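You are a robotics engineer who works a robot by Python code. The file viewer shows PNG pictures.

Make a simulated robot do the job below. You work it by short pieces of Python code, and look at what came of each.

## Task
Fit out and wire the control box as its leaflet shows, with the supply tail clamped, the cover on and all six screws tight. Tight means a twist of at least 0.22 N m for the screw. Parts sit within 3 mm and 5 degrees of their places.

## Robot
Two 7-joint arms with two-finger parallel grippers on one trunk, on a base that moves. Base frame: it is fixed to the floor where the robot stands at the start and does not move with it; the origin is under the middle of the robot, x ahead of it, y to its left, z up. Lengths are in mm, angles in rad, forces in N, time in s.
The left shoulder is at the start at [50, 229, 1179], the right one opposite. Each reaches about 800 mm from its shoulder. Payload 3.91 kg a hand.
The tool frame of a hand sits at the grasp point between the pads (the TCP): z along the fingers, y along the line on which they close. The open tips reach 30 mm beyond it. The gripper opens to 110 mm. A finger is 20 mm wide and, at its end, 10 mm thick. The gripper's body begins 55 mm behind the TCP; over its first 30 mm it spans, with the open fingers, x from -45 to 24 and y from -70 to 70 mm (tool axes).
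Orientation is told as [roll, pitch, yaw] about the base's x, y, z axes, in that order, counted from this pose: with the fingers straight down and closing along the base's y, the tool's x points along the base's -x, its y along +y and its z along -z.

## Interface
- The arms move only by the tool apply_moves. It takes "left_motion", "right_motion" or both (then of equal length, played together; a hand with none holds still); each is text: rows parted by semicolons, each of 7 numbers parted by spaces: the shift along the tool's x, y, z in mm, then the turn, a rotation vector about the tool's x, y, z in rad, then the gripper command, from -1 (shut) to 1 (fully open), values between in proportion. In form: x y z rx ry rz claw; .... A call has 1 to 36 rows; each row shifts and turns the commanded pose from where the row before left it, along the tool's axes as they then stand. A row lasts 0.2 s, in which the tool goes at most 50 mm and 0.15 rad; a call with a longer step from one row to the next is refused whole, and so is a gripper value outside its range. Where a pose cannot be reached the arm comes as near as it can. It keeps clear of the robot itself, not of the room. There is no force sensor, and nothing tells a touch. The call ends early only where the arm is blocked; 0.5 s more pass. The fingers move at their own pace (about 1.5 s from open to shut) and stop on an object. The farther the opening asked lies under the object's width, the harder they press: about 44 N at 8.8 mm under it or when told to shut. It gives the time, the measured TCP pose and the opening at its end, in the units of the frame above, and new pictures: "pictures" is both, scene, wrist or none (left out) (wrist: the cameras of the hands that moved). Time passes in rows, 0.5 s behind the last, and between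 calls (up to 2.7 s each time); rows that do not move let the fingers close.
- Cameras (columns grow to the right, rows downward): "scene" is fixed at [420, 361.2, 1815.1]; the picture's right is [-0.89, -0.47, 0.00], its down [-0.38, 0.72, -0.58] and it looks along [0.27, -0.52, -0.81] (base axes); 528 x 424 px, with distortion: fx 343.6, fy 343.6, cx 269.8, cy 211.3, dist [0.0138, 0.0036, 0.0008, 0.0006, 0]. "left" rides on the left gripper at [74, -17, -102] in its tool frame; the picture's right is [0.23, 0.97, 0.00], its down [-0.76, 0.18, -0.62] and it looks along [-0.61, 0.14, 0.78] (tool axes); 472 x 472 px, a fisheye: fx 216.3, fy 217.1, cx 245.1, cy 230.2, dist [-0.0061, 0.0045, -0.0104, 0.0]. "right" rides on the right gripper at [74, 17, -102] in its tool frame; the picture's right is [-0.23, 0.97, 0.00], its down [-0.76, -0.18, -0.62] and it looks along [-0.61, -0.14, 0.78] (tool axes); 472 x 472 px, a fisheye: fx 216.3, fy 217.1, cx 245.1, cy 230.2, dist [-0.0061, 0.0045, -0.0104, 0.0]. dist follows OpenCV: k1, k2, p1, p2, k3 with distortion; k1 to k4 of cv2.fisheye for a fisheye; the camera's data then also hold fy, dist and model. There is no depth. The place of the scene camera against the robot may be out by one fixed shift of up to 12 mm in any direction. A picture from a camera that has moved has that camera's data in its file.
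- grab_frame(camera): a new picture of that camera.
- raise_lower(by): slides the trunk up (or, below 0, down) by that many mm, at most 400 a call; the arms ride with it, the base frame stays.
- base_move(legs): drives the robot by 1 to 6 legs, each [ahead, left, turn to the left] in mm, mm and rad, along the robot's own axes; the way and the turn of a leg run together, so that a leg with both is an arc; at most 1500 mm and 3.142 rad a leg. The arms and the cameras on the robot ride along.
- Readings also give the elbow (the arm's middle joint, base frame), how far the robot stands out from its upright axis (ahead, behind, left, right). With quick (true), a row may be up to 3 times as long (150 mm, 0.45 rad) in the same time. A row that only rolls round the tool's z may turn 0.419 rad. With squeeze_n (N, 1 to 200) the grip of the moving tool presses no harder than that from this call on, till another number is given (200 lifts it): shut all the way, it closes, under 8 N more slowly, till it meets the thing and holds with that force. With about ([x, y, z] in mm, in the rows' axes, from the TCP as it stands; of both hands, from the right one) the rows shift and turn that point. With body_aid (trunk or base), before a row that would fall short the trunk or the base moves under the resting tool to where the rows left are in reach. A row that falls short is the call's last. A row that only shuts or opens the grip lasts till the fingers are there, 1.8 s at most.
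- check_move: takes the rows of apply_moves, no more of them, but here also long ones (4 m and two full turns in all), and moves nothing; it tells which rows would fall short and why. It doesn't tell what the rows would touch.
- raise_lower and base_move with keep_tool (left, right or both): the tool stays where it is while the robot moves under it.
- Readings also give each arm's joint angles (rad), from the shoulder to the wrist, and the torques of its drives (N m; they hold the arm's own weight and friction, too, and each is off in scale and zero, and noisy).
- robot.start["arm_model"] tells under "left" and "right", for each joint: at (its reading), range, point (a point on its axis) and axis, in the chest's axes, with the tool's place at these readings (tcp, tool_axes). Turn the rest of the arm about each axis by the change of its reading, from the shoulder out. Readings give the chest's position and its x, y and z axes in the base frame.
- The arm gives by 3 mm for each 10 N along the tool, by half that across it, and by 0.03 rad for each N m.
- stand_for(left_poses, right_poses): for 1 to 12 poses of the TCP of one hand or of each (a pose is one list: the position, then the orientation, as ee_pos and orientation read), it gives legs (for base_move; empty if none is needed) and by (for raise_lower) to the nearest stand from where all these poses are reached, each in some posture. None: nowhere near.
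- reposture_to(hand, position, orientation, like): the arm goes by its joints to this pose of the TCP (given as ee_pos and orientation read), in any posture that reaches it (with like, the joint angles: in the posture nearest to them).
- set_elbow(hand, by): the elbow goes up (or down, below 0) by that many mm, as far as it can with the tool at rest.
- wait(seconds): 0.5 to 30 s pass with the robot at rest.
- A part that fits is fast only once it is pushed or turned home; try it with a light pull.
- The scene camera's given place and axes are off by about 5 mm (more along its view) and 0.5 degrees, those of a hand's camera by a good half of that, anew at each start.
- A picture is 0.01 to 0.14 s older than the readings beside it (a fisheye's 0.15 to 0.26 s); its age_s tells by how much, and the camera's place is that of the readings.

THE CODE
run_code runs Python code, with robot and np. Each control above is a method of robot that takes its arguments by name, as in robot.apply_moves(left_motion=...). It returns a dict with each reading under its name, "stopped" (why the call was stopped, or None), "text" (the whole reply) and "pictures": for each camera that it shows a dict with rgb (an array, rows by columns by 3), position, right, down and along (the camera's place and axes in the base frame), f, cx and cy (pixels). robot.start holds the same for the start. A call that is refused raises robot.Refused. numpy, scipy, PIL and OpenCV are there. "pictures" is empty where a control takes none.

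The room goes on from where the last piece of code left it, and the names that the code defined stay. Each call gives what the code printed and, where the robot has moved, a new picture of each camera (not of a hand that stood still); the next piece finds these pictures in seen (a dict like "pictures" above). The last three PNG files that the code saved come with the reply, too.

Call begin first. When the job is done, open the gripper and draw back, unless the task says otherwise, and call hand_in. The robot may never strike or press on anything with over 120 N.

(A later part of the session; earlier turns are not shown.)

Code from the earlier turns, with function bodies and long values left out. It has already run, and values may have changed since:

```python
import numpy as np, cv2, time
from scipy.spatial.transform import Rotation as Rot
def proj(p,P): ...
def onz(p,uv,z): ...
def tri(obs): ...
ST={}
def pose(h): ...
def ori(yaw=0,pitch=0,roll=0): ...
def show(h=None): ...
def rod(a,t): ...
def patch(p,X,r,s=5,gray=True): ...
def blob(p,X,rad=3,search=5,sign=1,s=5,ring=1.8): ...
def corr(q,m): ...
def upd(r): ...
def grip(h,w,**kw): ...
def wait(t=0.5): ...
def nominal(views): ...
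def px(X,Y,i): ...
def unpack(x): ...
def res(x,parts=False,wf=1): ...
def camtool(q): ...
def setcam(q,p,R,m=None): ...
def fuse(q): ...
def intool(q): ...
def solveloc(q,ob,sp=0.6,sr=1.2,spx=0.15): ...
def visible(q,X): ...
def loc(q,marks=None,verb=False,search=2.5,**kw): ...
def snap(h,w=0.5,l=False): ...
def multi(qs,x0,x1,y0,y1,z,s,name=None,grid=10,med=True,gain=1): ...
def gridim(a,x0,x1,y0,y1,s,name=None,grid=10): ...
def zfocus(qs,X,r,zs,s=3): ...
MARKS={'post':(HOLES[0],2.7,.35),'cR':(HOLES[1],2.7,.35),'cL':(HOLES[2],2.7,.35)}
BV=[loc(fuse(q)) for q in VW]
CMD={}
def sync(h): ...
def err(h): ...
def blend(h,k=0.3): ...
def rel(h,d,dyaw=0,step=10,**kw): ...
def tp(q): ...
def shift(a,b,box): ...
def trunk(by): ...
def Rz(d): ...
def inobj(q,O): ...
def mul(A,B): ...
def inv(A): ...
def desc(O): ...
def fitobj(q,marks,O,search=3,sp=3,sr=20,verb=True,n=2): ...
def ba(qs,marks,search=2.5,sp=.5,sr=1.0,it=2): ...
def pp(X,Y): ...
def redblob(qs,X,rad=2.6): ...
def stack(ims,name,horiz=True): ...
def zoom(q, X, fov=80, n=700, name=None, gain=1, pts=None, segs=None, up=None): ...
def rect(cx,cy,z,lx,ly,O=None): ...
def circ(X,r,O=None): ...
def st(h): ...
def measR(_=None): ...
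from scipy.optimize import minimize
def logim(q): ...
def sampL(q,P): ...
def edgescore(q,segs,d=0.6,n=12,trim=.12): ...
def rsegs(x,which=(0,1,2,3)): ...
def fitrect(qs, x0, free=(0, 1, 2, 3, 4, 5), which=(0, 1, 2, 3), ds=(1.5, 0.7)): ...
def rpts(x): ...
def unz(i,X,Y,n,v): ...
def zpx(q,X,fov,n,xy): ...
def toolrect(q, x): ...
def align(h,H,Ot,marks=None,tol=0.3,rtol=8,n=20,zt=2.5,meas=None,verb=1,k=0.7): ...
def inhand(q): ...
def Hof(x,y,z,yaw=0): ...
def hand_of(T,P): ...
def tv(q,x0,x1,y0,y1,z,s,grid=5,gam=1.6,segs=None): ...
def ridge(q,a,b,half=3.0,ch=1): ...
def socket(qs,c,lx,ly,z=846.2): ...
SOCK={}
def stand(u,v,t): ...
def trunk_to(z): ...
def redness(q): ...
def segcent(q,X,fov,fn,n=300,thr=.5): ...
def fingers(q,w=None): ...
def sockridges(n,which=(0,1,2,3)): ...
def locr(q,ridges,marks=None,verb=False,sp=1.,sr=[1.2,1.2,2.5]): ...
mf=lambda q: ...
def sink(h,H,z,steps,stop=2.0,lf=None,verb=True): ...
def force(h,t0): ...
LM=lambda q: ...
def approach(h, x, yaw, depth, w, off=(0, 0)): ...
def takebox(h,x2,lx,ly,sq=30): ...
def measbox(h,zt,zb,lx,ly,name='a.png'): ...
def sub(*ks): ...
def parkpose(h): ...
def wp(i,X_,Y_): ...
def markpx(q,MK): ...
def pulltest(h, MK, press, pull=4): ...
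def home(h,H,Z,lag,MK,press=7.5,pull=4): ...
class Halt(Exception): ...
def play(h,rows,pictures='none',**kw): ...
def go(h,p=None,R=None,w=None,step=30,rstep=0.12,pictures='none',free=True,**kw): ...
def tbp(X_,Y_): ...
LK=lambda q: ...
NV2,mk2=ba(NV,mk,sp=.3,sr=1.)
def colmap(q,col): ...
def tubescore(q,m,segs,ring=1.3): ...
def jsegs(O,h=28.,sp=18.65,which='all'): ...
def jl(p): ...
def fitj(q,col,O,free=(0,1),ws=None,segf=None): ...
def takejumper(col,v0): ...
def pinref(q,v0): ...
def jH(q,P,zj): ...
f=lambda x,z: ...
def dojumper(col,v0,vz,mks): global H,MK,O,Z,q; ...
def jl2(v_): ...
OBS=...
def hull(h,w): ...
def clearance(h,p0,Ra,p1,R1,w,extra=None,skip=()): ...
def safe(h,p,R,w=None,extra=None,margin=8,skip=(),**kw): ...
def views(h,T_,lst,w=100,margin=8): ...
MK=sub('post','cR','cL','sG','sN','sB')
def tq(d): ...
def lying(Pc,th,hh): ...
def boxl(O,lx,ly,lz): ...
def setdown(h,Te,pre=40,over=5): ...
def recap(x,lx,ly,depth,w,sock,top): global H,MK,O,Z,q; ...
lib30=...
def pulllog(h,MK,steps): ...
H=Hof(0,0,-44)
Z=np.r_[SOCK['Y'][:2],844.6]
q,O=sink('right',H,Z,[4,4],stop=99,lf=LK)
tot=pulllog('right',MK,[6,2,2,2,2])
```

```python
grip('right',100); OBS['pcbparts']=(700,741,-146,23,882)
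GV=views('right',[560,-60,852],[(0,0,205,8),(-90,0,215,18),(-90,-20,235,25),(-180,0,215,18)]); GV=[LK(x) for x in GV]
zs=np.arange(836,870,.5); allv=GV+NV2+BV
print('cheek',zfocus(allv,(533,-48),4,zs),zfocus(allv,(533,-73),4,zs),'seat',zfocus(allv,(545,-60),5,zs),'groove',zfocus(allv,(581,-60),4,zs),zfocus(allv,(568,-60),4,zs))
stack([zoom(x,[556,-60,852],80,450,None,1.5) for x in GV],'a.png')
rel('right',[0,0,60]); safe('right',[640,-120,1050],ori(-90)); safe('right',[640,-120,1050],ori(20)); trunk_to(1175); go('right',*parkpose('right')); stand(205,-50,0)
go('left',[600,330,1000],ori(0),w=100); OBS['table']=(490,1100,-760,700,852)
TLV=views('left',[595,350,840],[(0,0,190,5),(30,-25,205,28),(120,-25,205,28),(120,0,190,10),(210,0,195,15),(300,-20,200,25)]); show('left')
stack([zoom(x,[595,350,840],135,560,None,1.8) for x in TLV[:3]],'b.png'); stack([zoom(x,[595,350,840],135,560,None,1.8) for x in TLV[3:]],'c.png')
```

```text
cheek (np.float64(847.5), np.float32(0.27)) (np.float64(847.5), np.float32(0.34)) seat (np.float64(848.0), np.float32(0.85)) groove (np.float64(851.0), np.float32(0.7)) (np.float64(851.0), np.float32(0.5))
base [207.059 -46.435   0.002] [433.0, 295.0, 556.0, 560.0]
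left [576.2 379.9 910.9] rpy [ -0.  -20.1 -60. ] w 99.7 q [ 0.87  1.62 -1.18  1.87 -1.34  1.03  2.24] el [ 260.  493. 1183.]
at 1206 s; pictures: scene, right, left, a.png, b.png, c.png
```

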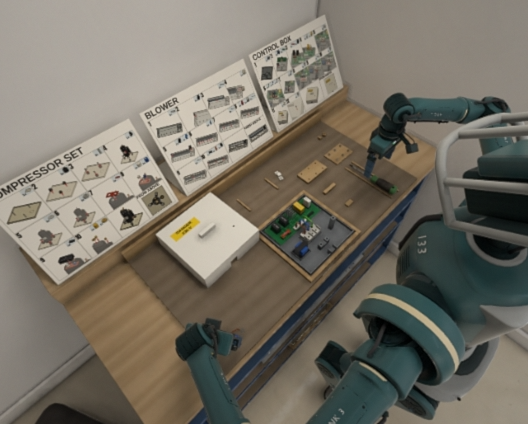

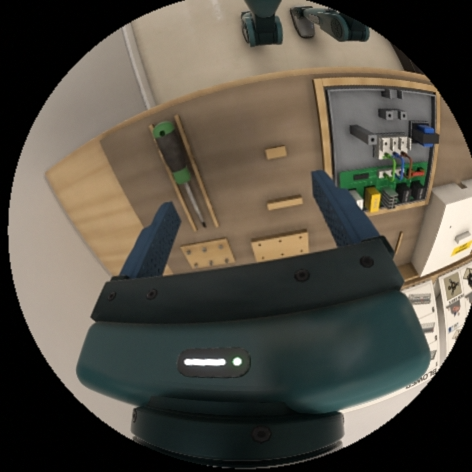

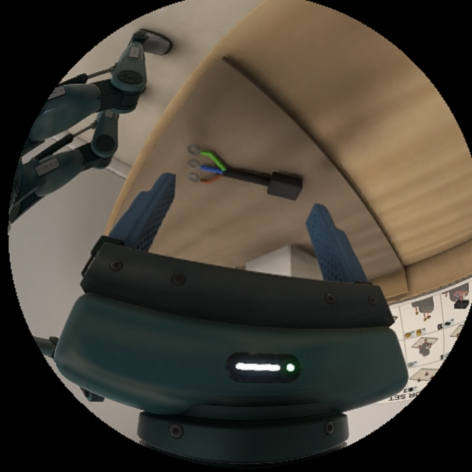

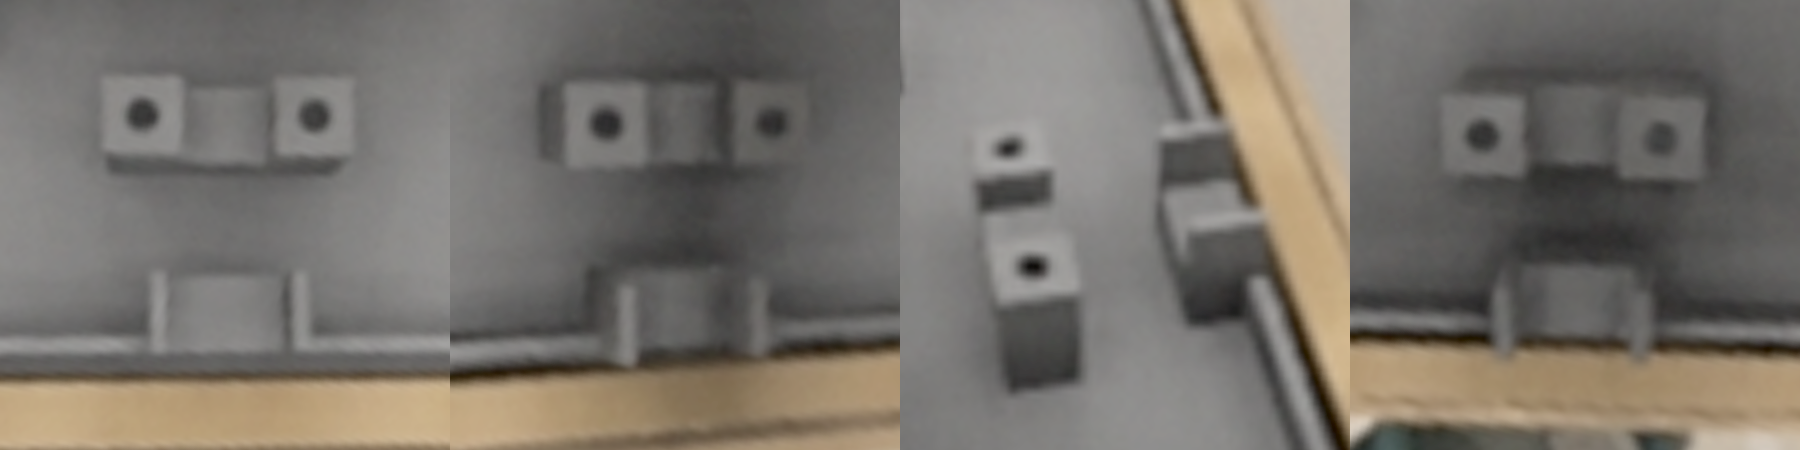

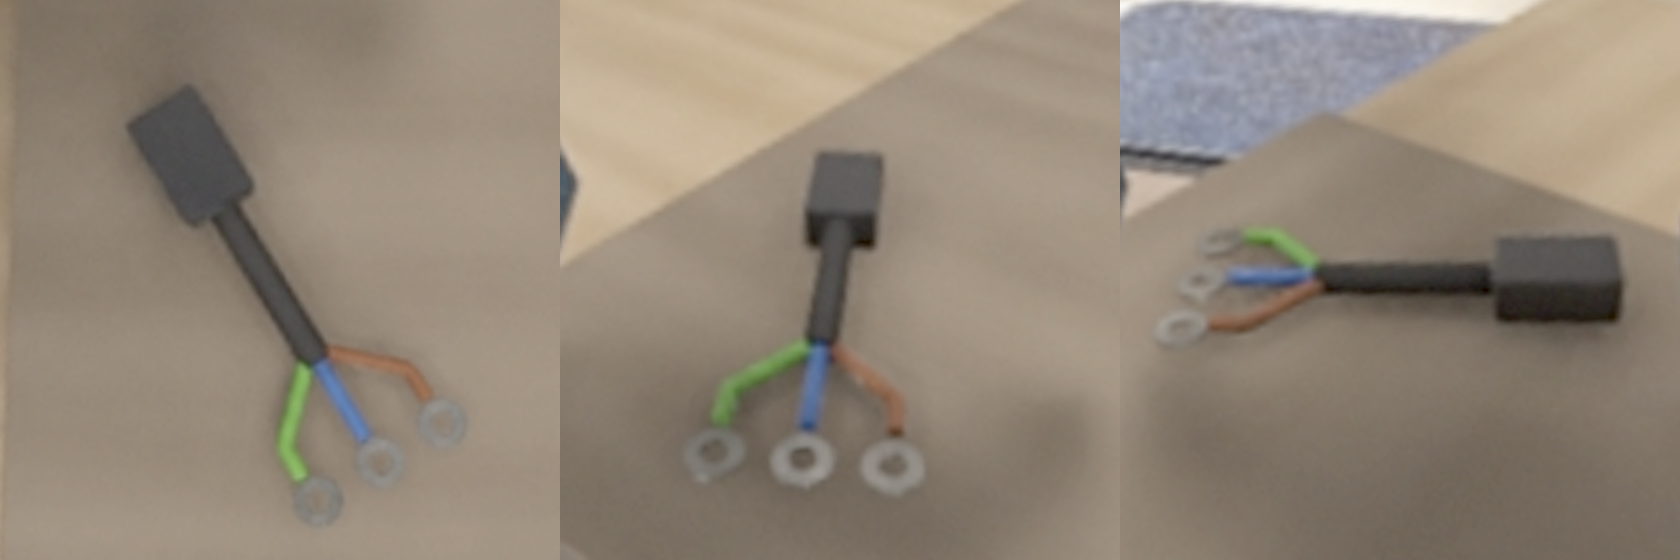

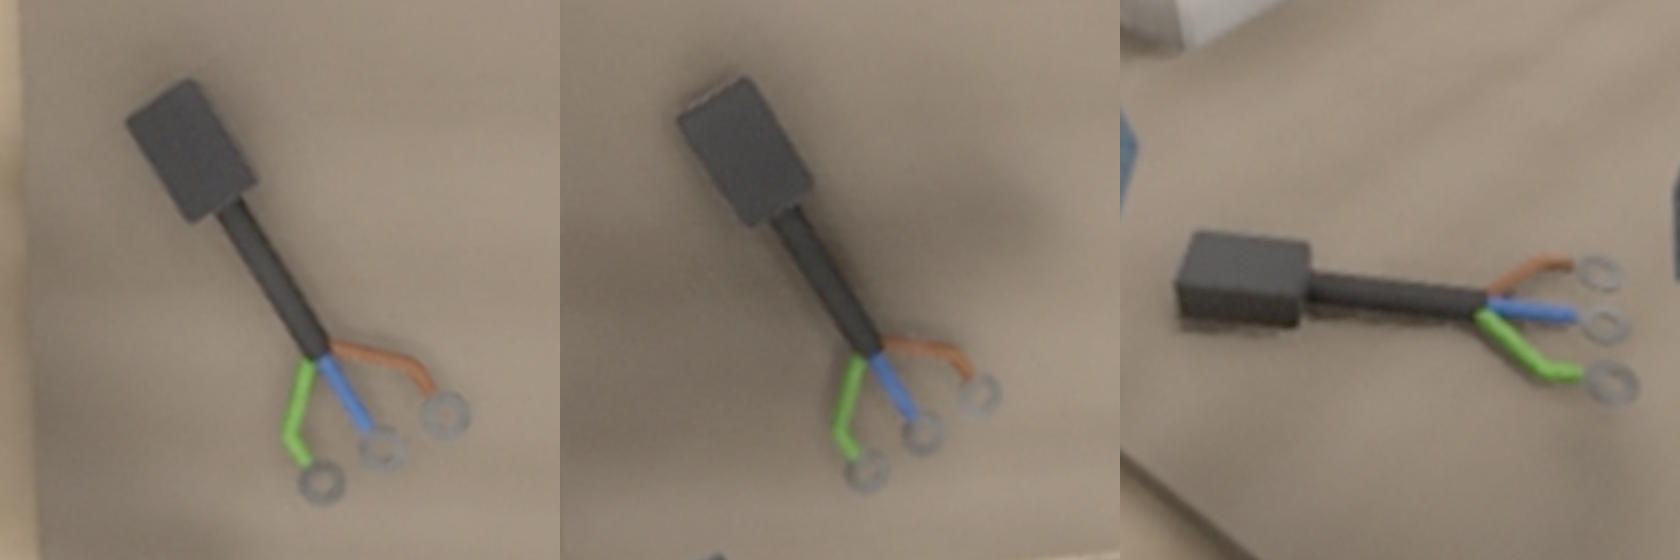

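```python
Xt=[595,350,840]
def tt(c): return tri([(TLV[i],zpx(TLV[i],Xt,135,560,(p[0]%560,p[1]))) for i,p in enumerate(c) if p])
L=[tt([(442,423),(893,465),(1180,327),(446,414),(979,393),(1600,273)]),tt([(380,462),(802,459),(1201,283),(383,449),(923,432),(1605,325)]),tt([(318,500),(714,452),(1221,242),(322,483),(866,470),(1613,383)])]
J=tt([(316,359),(821,343),(1320,276),(319,355),(869,352),(1488,302)]); print(L,J)
Gc=[tt([(253,187),(874,212),(1496,281),(258,181),(813,185),(1311,243)]),tt([(194,226),(808,208),(1497,240),(192,221),(751,226),(1305,287)]),tt([(128,126),(817,153),(1616,237),(127,121),(679,122),(1177,283)]),tt([(189,85),(883,154),(1621,280),(192,79),(745,80),(1196,233)])]; print(Gc)
lm={n:(L[i][0],5.7,.02) for i,n in enumerate(('B','N','G'))}
def grayness(q):
    r=dict(q); f=q['rgb'].astype(np.float32); g=np.clip(128+400*(f[...,2]-f[...,0])/(f[...,0]+f[...,2]+5),0,255).astype(np.uint8); r['rgb']=np.dstack([g]*3); r.pop('_L',None); return r
def ringfind(q,X,search=2.5,s=6):
    a=patch(grayness(q),X,12,s); n=int(7.5*s); yy,xx=np.mgrid[-n:n+1,-n:n+1]; d=np.hypot(xx,yy)/s
    k1=((d>3)&(d<5.5))*1.; k2=((d<2.3)*2.+((d>6.2)&(d<7.4))); f=cv2.filter2D(a,-1,(k1/k1.sum()-k2/k2.sum()).astype(np.float32)); c=(a.shape[0]-1)/2
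    Y,Xx=np.mgrid[:a.shape[0],:a.shape[1]]; i,j=np.unravel_index(np.where(np.hypot(Y-c,Xx-c)<=search*s,f,-99).argmax(),f.shape)
    return proj(q,np.array(X)+[-(i-c)/s,-(j-c)/s,0])[0]
L2=[tri([(x,ringfind(x,l[0])) for x in TLV]) for l in L]; print(L2)
```

```text
[(array([560.637, 310.428, 832.911]), [0.4, 0.1, 1.4, 1.3, 0.9, 0.7]), (array([551.042, 325.712, 832.669]), [0.2, 0.1, 0.9, 1.2, 0.6, 0.6]), (array([541.612, 341.039, 832.842]), [0.3, 0.1, 0.8, 1.0, 0.6, 0.6])] (array([575.988, 341.309, 837.439]), [0.1, 0.6, 0.9, 0.8, 0.8, 0.9])
[(array([617.694, 356.207, 844.719]), [1.1, 0.4, 1.2, 2.4, 1.1, 0.7]), (array([608.446, 370.447, 845.329]), [1.4, 0.2, 1.0, 0.9, 1.4, 1.6]), (array([632.134, 386.416, 845.96 ]), [0.9, 0.2, 1.8, 1.3, 0.3, 0.7]), (array([641.49 , 371.271, 846.23 ]), [0.4, 0.8, 1.5, 2.2, 1.0, 1.1])]
[(array([560.4  , 310.526, 833.211]), [0.2, 0.4, 0.9, 1.1, 0.3, 0.6]), (array([550.818, 325.517, 832.927]), [0.2, 0.0, 1.2, 1.0, 1.1, 0.3]), (array([541.611, 341.047, 833.268]), [0.1, 0.2, 0.9, 1.1, 0.3, 0.7])]
at 1206 s; pictures: none, as the robot has not moved
```

```python
dv=np.array([np.cos(np.radians(-148.45)),np.sin(np.radians(-148.45)),0]); L0=np.array([550.93,325.68,833.1]); nv=np.array([-dv[1],dv[0],0])
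ms=[-cv2.GaussianBlur(np.log(x['rgb'].astype(np.float32).mean(2)+10),(0,0),.6) for x in TLV]
def cab(p): return [(L0-34*dv+nv*p[2]+[0,0,p[0]-833.1],L0-69*dv+nv*p[3]+[0,0,p[1]-833.1],3.6)]
so=minimize(lambda p:-sum(tubescore(x,m,cab(p)) for x,m in zip(TLV,ms)),[836,838.5,0,0],method='Nelder-Mead',options=dict(initial_simplex=np.vstack([[836,838.5,0,0],np.array([836,838.5,0,0])+np.eye(4)]))); print(so.x,np.degrees(np.arctan2(so.x[1]-so.x[0],35)))
a=multi(GV[:2]+GV[3:]+BV,522,590,-90,-30,857,9,None,5,gain=1.6); b=multi(GV[:2]+GV[3:]+BV,522,590,-90,-30,860.1,9,None,5,gain=1.6)
print(tri([(GV[i],zpx(GV[i],[556,-60,852],80,450,p_)) for i,p_ in[(0,(158,273)),(1,(625-450,288)),(2,(1160-900,130)),(3,(1502-1350,287))]]),tri([(GV[i],zpx(GV[i],[556,-60,852],80,450,p_)) for i,p_ in[(0,(158,349)),(1,(628-450,365)),(3,(1503-1350,358))]]))
OT=(L0,Rz(-148.45)@Rot.from_euler('y',4.0,degrees=True).as_matrix())
def tl(O): return [circ([0,y_,0],5.7,O) for y_ in(-17.95,0,17.95)]+[rect(-87,0,6.5,28.3,17.5,O),rect(-87,0,-6.5,28.3,17.5,O)]
stack([a,b],'a.png'); stack([zoom(TLV[i],Xt,135,700,None,1.8,segs=tl(OT)) for i in(2,5)],'b.png')
```

```text
[836.551 837.764  -0.154  -0.164] 1.9846053407906594
(array([549.893, -48.58 , 877.734]), [5.2, 5.5, 4.8, 4.5]) (array([533.895, -48.321, 862.199]), [0.1, 0.4, 0.3])
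at 1206 s; pictures: a.png, b.png
```

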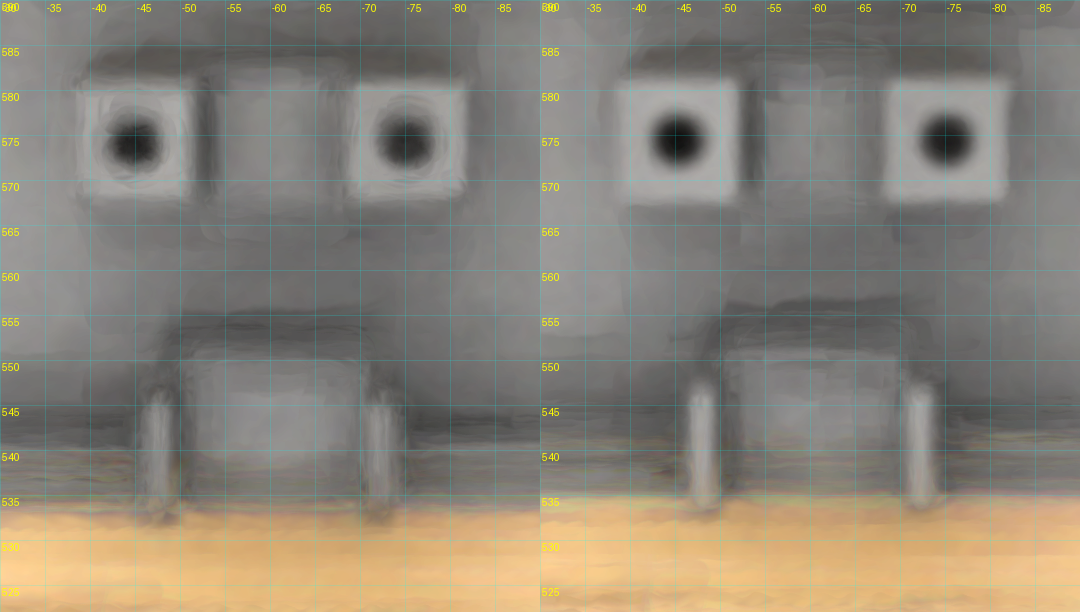

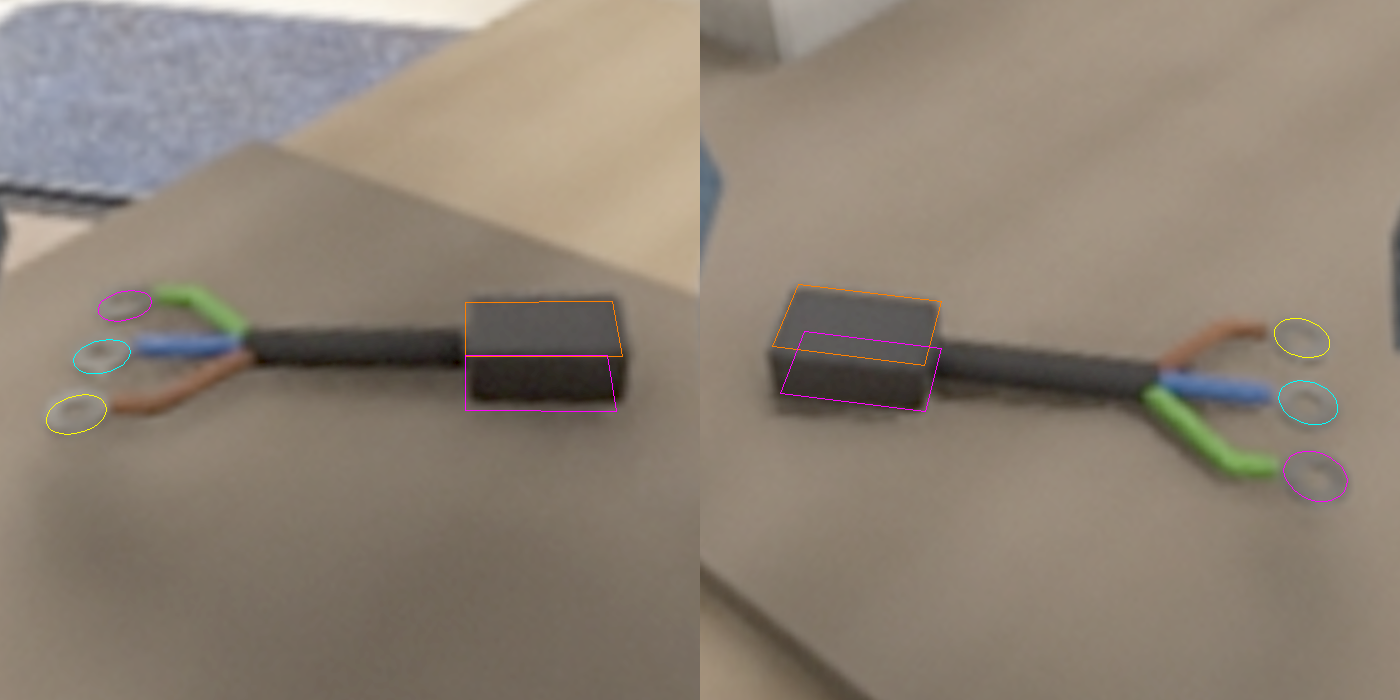

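```python
print('fixture top',fitrect(BV[:12]+GV,[645,-60.4,0,260,260,845],free=(0,3,5),which=(0,2)))
OT=(L0,Rz(-148.45)@Rot.from_euler('y',3.3,degrees=True).as_matrix()); G=L0-100.5*dv; G[2]=835+30; Rg=ori(31.55)
go('left',[590,370,960],ori(-60)); go('left',[610,370,960],ori(-150)); go('left',[620,370,960],ori(110)); go('left',G+[0,0,60],Rg,w=32); go('left',G+[0,0,18],Rg,step=10); grip('left',32)
def lugs(q,O,search=2.5):
    qq=inobj(q,O); P=np.array([onz(qq,ringfind(qq,[0,y_,0],search),0) for y_ in(-17.95,0,17.95)]); return P
q=snap('left'); P=lugs(q,OT); print(P,tp(q)[:3]-G); d=OT[1]@P.mean(0)-(q['T'][0]-G-[0,0,18]); d[2]=0
go('left',G+d,Rg,step=5,free=False); q=snap('left'); P=lugs(q,OT); print(P,tp(q)[:3]-G,err('left'))
if np.abs(P[:,:2]-[[0,-17.95],[0,0],[0,17.95]]).max()<2:
    print(grip('left',0,squeeze_n=25)); q0=snap('left'); H=mul(inv(q0['T']),OT); print(lugs(q0,OT)); rel('left',[0,0,12],step=4); rel('left',[0,0,40]); q=snap('left'); print(ST['left_gripper_width'],lugs(q,mul(q['T'],H),4))
    stack([tv(inobj(x,mul(x['T'],H)),-110,12,-30,30,0,7,10,1.6,segs=tl((np.zeros(3),np.eye(3)))) for x in(q0,q)],'a.png')
```

```text
fixture top [644.169 -60.4     0.    254.419 260.    843.127]
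[[  0.417 -18.867   0.   ]
 [  0.75   -0.917   0.   ]
 [  0.25   17.033   0.   ]] [ 0.326  0.984 16.65 ]
[[  0.75  -17.7     0.   ]
 [  1.083   0.25    0.   ]
 [  0.583  18.2     0.   ]] [-1.644 -1.236  0.58 ] [ 0.622 -0.868  0.376 -0.33  -1.375 -1.437]
19.2
[[  0.917 -18.367   0.   ]
 [  1.25   -0.417   0.   ]
 [  0.917  17.7     0.   ]]
19.2 [[  0.917 -18.533   0.   ]
 [  1.25   -0.25    0.   ]
 [  0.917  17.7     0.   ]]
at 1226 s; pictures: scene, left, a.png
```

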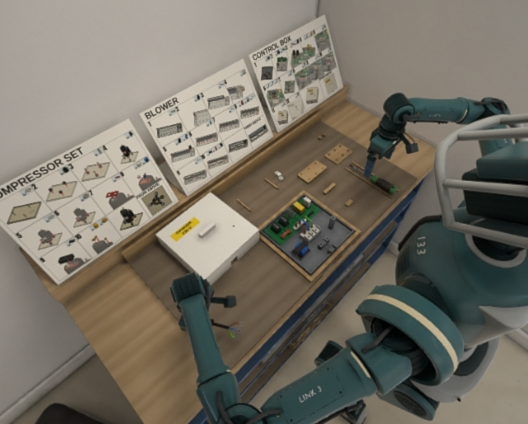

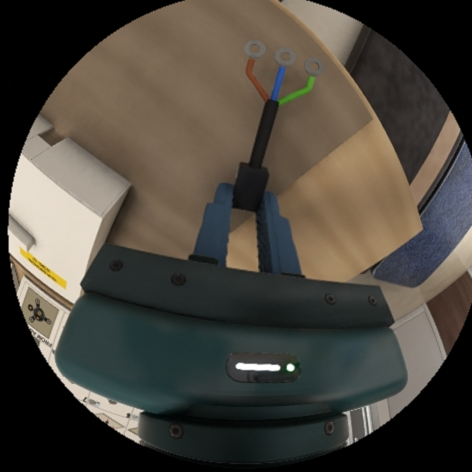

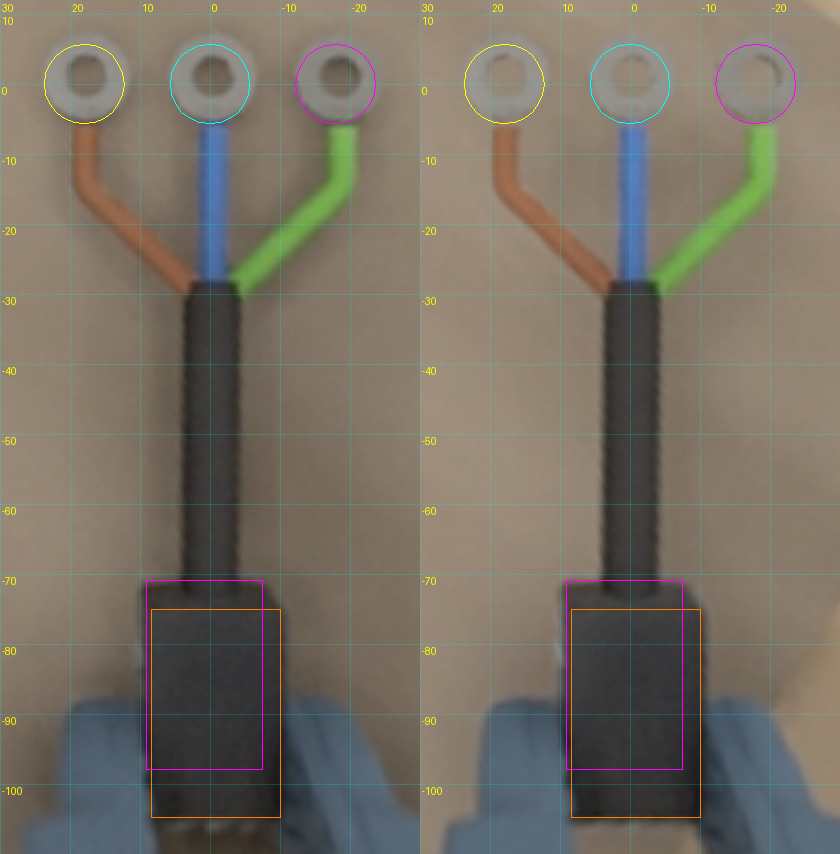

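```python
H=mul(H,(np.array([1.05,-.35,0]),np.eye(3))); Z=np.array([621.95,-60.15,854.75]); MK=sub('post','cR','cL')
ext=np.array([H[0]+H[1]@np.array([x_,y_,-7]) for x_ in(6,-50) for y_ in(-24,24)])
rel('left',[0,0,60]); safe('left',[560,200,990],ori(105),extra=ext); Tt=mul((Z+[0,0,70],np.eye(3)),inv(H)); safe('left',*Tt,extra=ext); show('left')
q=snap('left'); P=lugs(q,mul(q['T'],H)); print(P)
go('left',Tt[0]-[0,0,48],Tt[1],step=10); q=loc(snap('left'),MK,verb=True,sp=1.5,sr=[1.2,1.2,4],search=3.5)
q,O=align('left',H,(Z+[0,0,22],np.eye(3)),MK,tol=.3,rtol=4)
tv(q,515,640,-100,-20,854.2,7,10,1.4,segs=[circ(MARKS[k][0],2.5) for k in('sG','sN','sB')]+tl(O)).save('a.png')
```

```text
left [520.4 -60.9 954. ] rpy [   0.2    3.5 -179.9] w 19.2 q [ 1.31  0.24 -1.47  2.04 -1.84  1.73  1.77] el [ 552.  239. 1101.]
[[ -2.25  -16.867   0.   ]
 [  0.583   2.417   0.   ]
 [  0.25   18.7     0.   ]]
loc ['post', 'cR', 'cL'] [ 0.43  0.02 -0.47  0.02 -0.01  1.31] res 0.06
align 0 [-0.57 -0.37  1.68] [-2.6 -1.4 -2.2]
align 6 [ 0.08  0.32 -1.18] [-2.6 -1.  -2.9]
at 1242 s; pictures: scene, left, a.png
```

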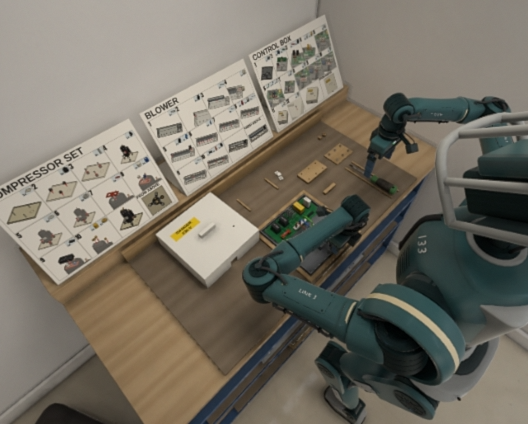

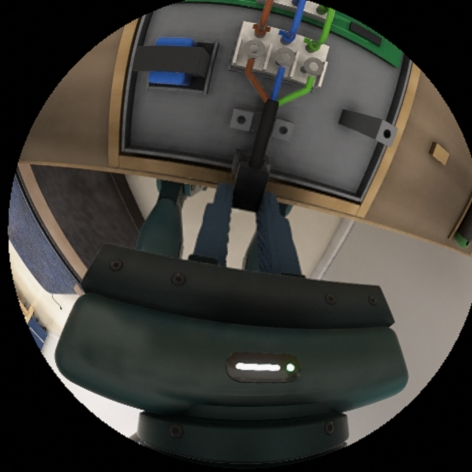

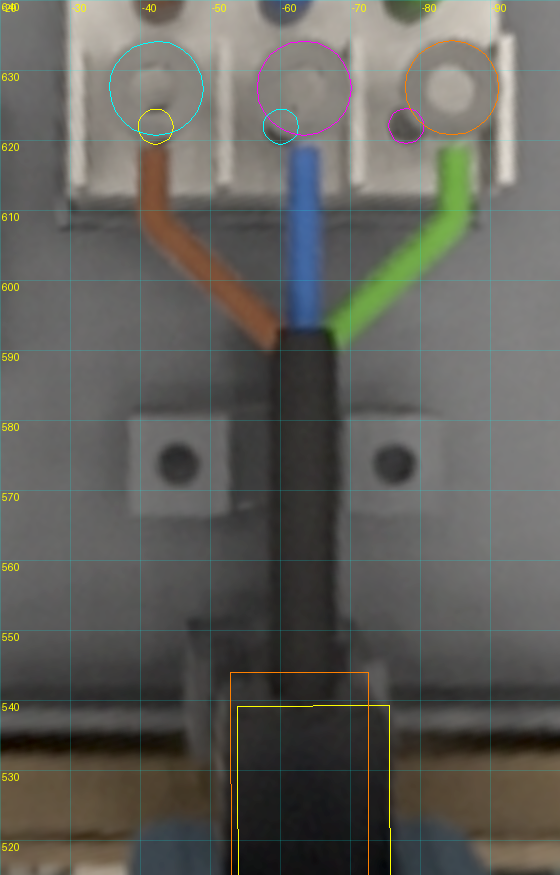

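```python
q,O=sink('left',H,Z,[O[0][2]-Z[2]-15,4,4,4],stop=2.8,lf=LK)
def lugview(q,z=855.3): return tv(q,610,636,-90,-30,z,20,2,1.2,segs=[circ(MARKS[k][0],2.5) for k in('sG','sN','sB')])
lugview(q).save('a.png')
```

```text
sink 8.2 [-0.22 -0.11 14.47] lag [-0.2  0.2 -0.6] F [0.  0.6 0.8] w 19.2
sink 4.0 [-0.09 -0.18 11.23] lag [0.  0.3 0.3] F [-0.5  0.3  0.9] w 19.2
sink 4.0 [-0.16 -0.24 10.71] lag [-0.1  0.3  3.8] F [-0.2  0.6  0.3] w 19.2
at 1244 s; pictures: scene, right, left, a.png
```

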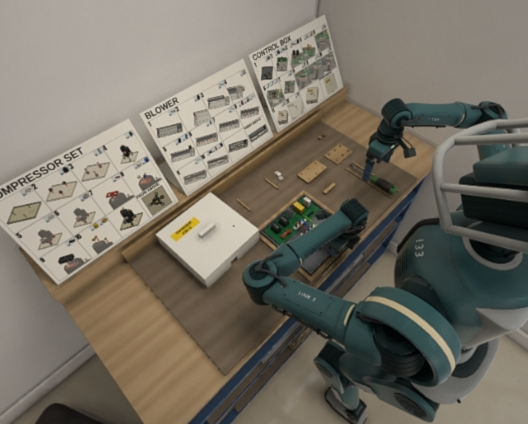

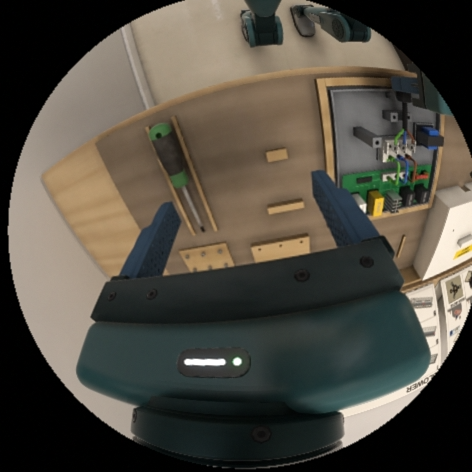

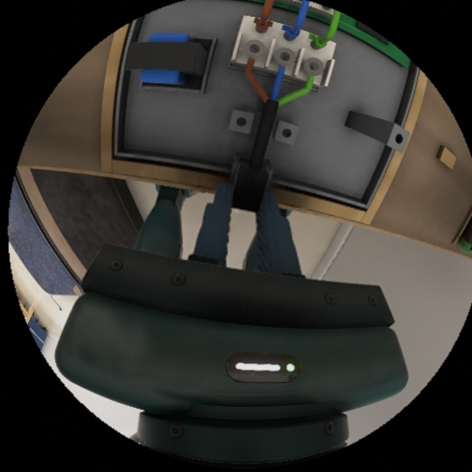

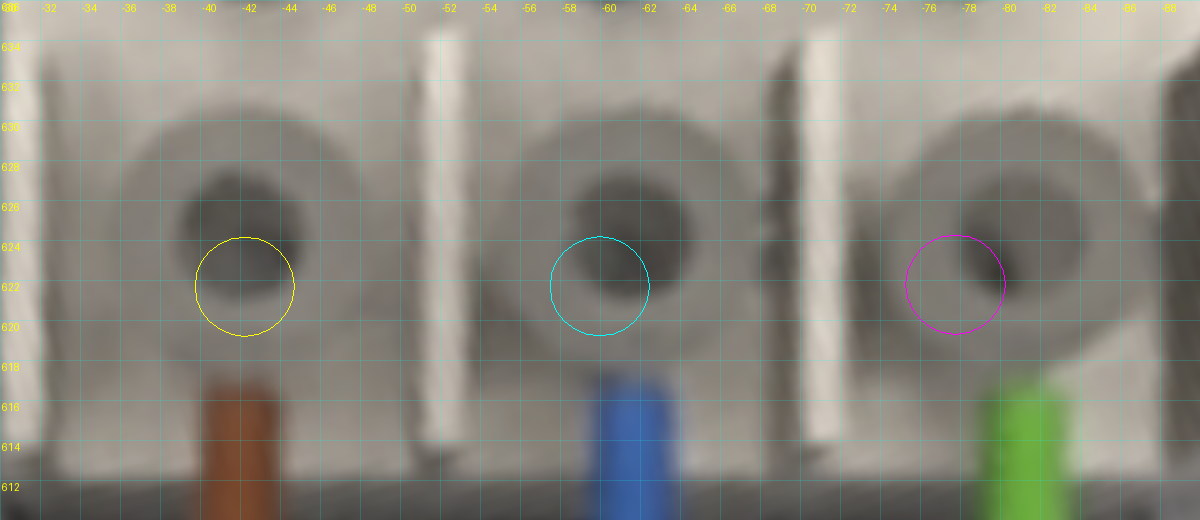

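```python
lib31=r'''
def sink(h,H,z,steps,stop=2.0,lf=None,verb=True,F=None):
    q=snap(h); q=lf(q) if lf else q; off=q['T'][0]-CMD[h][0]; t0=np.array(ST[h+'_joint torques'])
    for d in steps:
        trunk(-d); q=snap(h)
        if lf is not None: q=lf(q)
        O=mul(q['T'],H); e=q['T'][0]-CMD[h][0]; f=force(h,t0)
        if verb: print('sink %.1f'%d,(O[0]-z).round(2),'lag',(e-off).round(1),'F',f.round(1),'w',ST[h+'_gripper_width'])
        if f[2]>(F or 2*stop): break
    return q,O
'''
exec(lib31); open('lib.py','a').write(lib31)
q,O=sink('left',H,Z,[2,2,1.5,1.5,1.5,1.5],F=3,lf=LK)
lugview(q).save('a.png')
```

```text
sink 2.0 [-0.15 -0.12  4.89] lag [-0. -0. -0.] F [-0.2 -0.2  0.3] w 19.2
sink 2.0 [-0.29 -0.24  3.1 ] lag [-0.1 -0.   0.3] F [-0.2 -0.2  0.3] w 19.2
sink 1.5 [-0.15 -0.16  1.39] lag [-0.  0.  0.] F [-0.2 -0.1  0.2] w 19.2
sink 1.5 [-0.3  -0.25  0.29] lag [-0.2 -0.1  0.4] F [-0.2 -0.3  0.2] w 19.2
sink 1.5 [-0.17 -0.15 -0.8 ] lag [-0.1 -0.1  0.8] F [-0.3  0.1  0.5] w 19.2
sink 1.5 [-0.24 -0.25 -1.3 ] lag [-0.1 -0.1  1.7] F [ 0.1 -0.1  3. ] w 19.2
at 1251 s; pictures: scene, right, left, a.png
```

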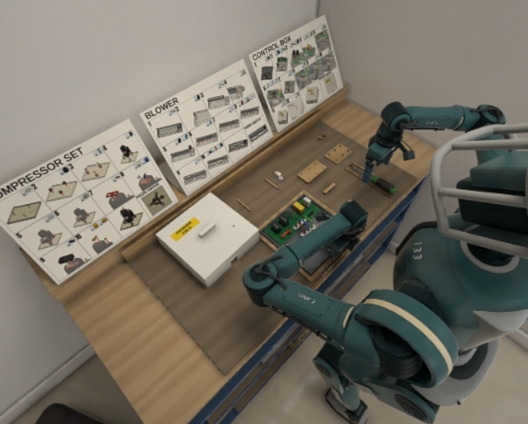

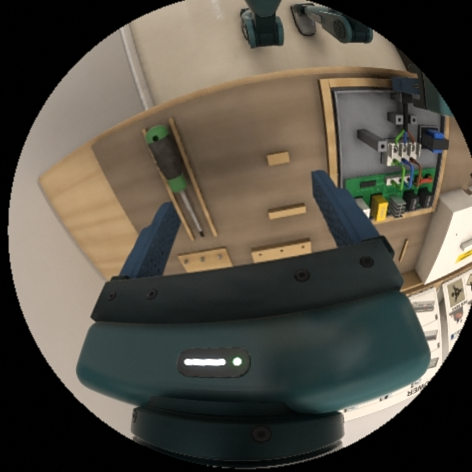

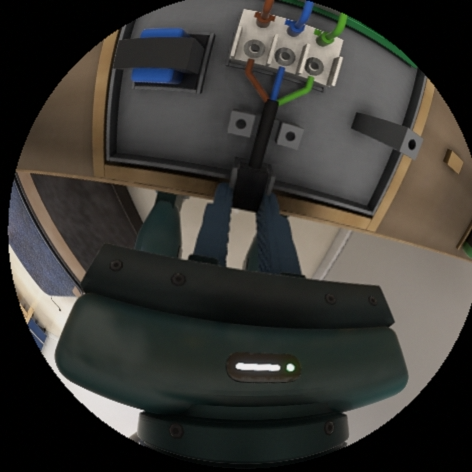

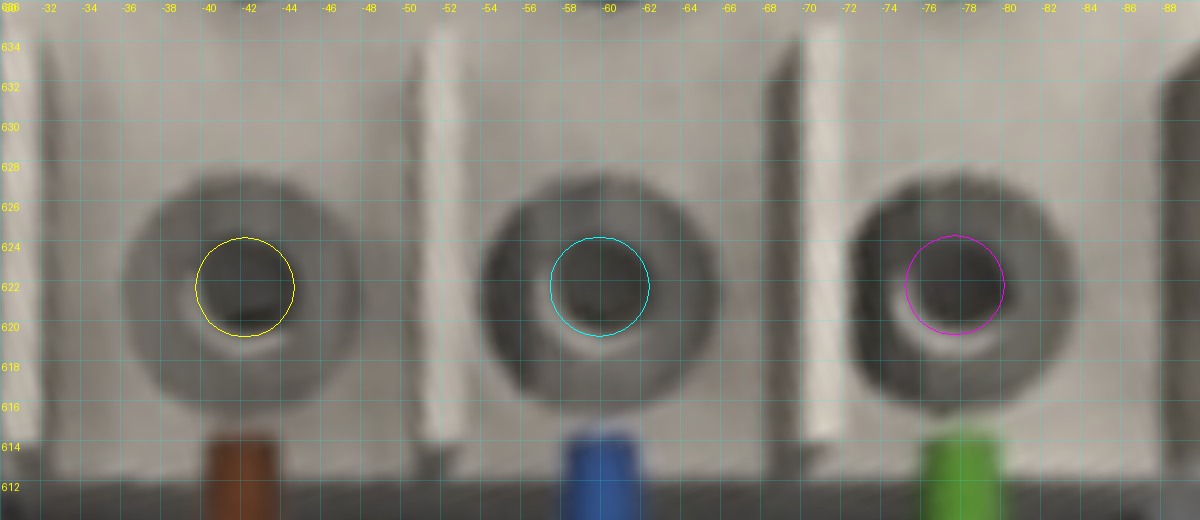

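```python
def lugoff(q):
    return np.array([blob(q,MARKS[k][0]+[0,0,1.1],6,1.5,1,s=8,ring=1.22)[0]-MARKS[k][0] for k in('sG','sN','sB')])[:,:2]
print(lugoff(q)); trunk(3)
for i in range(14):
    q=LK(snap('left')); O=mul(q['T'],H); d=lugoff(q).mean(0); print(i,d.round(2),(O[0]-Z).round(2))
    if np.abs(d).max()<.17+.015*i: break
    rel('left',[-d[0]*.9,-d[1]*.9,np.clip(.3-(O[0]-Z)[2],-1,1)*.7])
q,O=sink('left',H,Z,[1.5,1.5,1.5,1.5,1.5],F=7,lf=LK); print(lugoff(q)); lugview(q).save('a.png')
```

```text
[[-0.728  0.251]
 [-0.624  0.291]
 [-0.534  0.065]]
0 [-0.26  0.23] [-0.33 -0.13  0.44]
1 [-0.18  0.14] [-0.27 -0.23  0.49]
sink 1.5 [-0.28 -0.17 -0.65] lag [0.  0.  0.5] F [0.1 0.  0. ] w 19.2
sink 1.5 [-0.25 -0.23 -1.35] lag [-0.  -0.1  1.1] F [ 0.1 -0.1  2. ] w 19.2
sink 1.5 [-0.23 -0.29 -1.27] lag [-0.  -0.   2.5] F [0.1 0.4 5.6] w 19.2
sink 1.5 [-0.11 -0.44 -1.15] lag [ 0.  -0.1  3.9] F [-1.7 -0.   9.8] w 19.2
[[-0.572  0.139]
 [-0.441  0.183]
 [-0.348 -0.049]]
at 1259 s; pictures: scene, a.png
```

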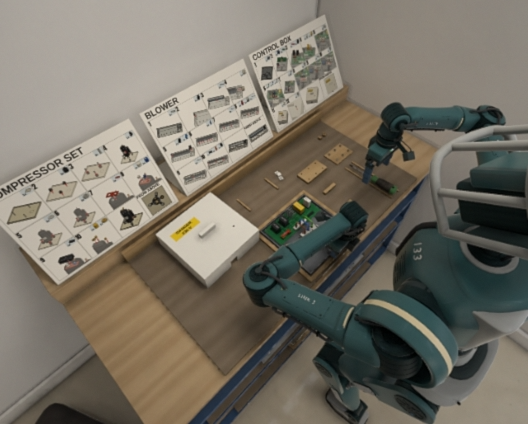

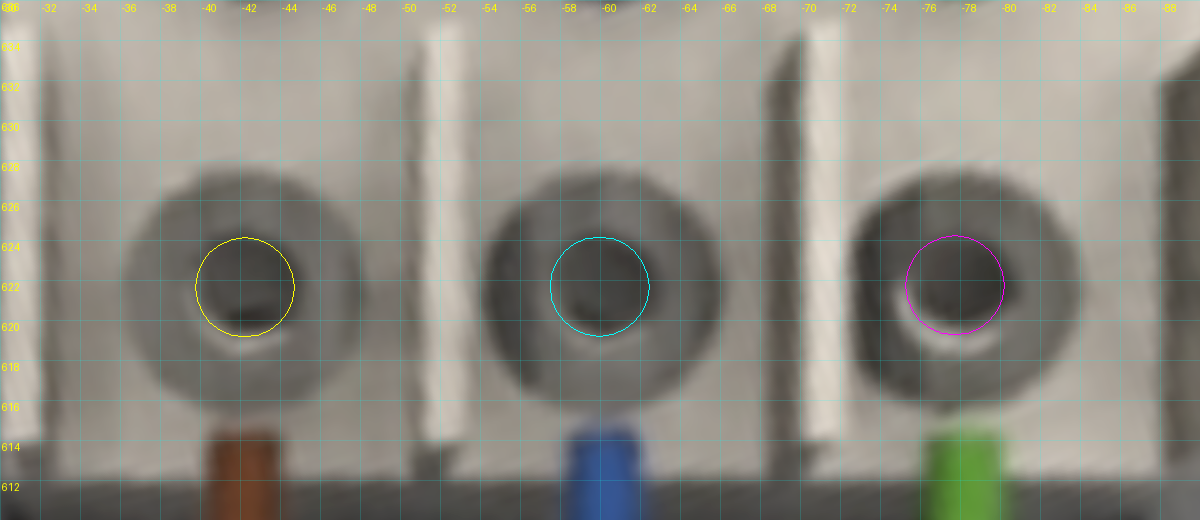

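```python
trunk(6)
for i in range(16):
    q=LK(snap('left')); O=mul(q['T'],H); hgt=(O[0]-Z)[2]+1.25; d=lugoff(q).mean(0)-np.array([.215,-.13])*hgt; print(i,d.round(2),(O[0]-Z).round(2))
    if np.abs(d).max()<.15+.012*i: break
    rel('left',[-d[0]*.9,-d[1]*.9,np.clip(.5-(O[0]-Z)[2],-1,1)*.7])
q,O=sink('left',H,Z,[1.5,1.5,1.5,1.5],F=3.5,lf=LK); print(lugoff(q)); lugview(q).save('a.png')
```

```text
0 [-0.36  0.46] [-0.09 -0.16  0.36]
1 [-0.29  0.36] [-0.02 -0.28  0.48]
2 [ 0.38 -0.33] [ 0.67 -1.06  0.4 ]
3 [0.42 0.42] [ 0.68 -0.2   0.38]
4 [0.4  0.48] [ 0.67 -0.17  0.3 ]
5 [-0.29 -0.04] [-0.09 -0.79  1.19]
6 [-1.   -0.54] [-0.7  -1.27  0.15]
7 [-0.3  -0.02] [ 0.01 -0.71  0.05]
8 [-0.19  0.07] [ 0.04 -0.68  1.  ]
sink 1.5 [-0.01 -0.63 -0.62] lag [-0.  -0.  -0.1] F [ 0.3  0.  -0.5] w 19.2
sink 1.5 [ 0.04 -0.74 -1.48] lag [ 0.  -0.1  0.6] F [ 0.4 -0.2  1.3] w 19.2
sink 1.5 [ 0.08 -0.72 -1.26] lag [-0.1 -0.1  1.9] F [0.3 0.5 5.1] w 19.2
[[-0.356  0.037]
 [-0.278 -0.03 ]
 [-0.261 -0.243]]
at 1271 s; pictures: scene, a.png
```

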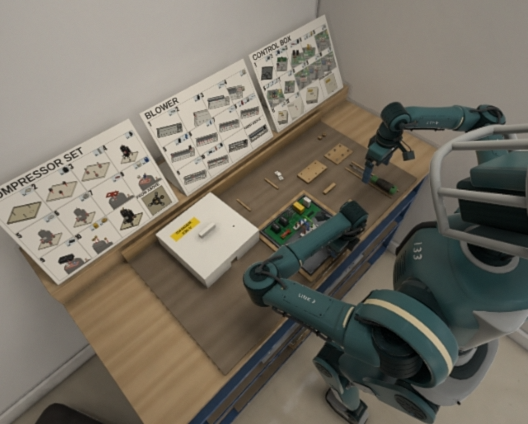

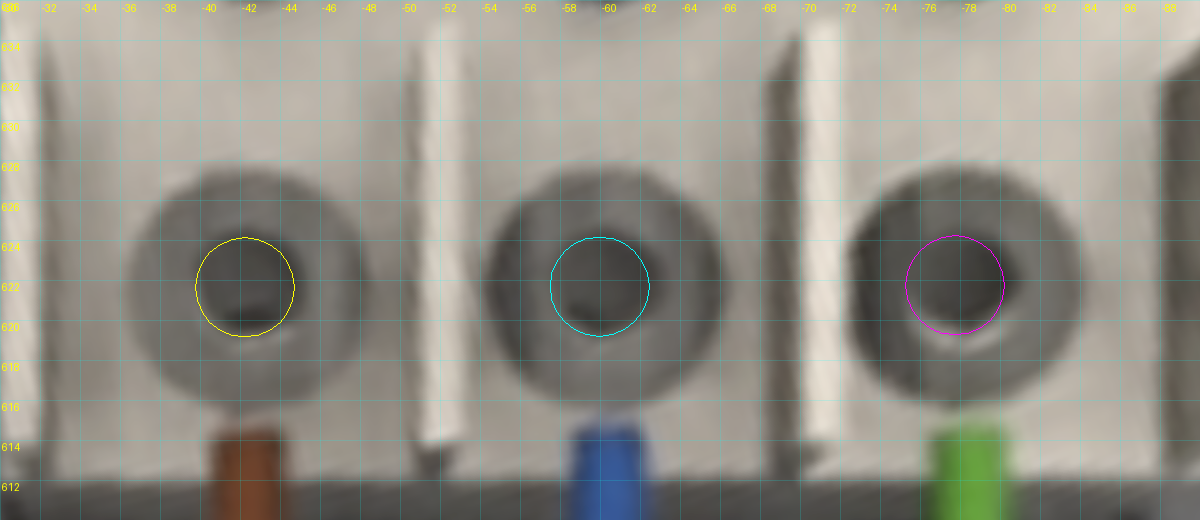

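```python
trunk(1.2); grip('left',28); trunk(35); q=LK(snap('left')); print(lugoff(q)); a=lugview(q)
rel('left',[0,0,50]); safe('left',[560,-50,970],ori(100),w=100); q=LK(snap('left')); print(lugoff(q)); b=zoom(q,[575,-60,855],130,520,None,1.4)
stack([a,b],'a.png')
safe('left',[580,150,1020],ori(0)); go('left',[540,230,1050],ori(0)); trunk_to(1170); show()
DV=views('right',[620,-411,845],[(0,0,230,10),(-90,0,220,15),(-90,-25,230,28),(-180,0,230,15)])
stack([zoom(x,[620,-411,845],270,600,None,1.5) for x in DV[:3]],'b.png')
```

```text
[[-0.355  0.124]
 [-0.381 -0.075]
 [-0.34  -0.326]]
[[-0.23  -0.296]
 [-0.118 -0.539]
 [ 0.197 -0.141]]
left [ 540.5  232.8 1029.9] rpy [-0.1  0.2 -0.2] w 100.4 q [ 1.57  1.28 -1.37  2.27 -1.44  1.73 -2.15] el [ 364.  470. 1170.]
right [ 584.2 -301.8 1038.3] rpy [ 0.   0.  -0.3] w 100.7 q [ 1.5   1.08 -1.27  2.11 -1.47  1.79 -2.1 ] el [ 417. -543. 1159.]
at 1296 s; pictures: scene, right, left, a.png, b.png
```

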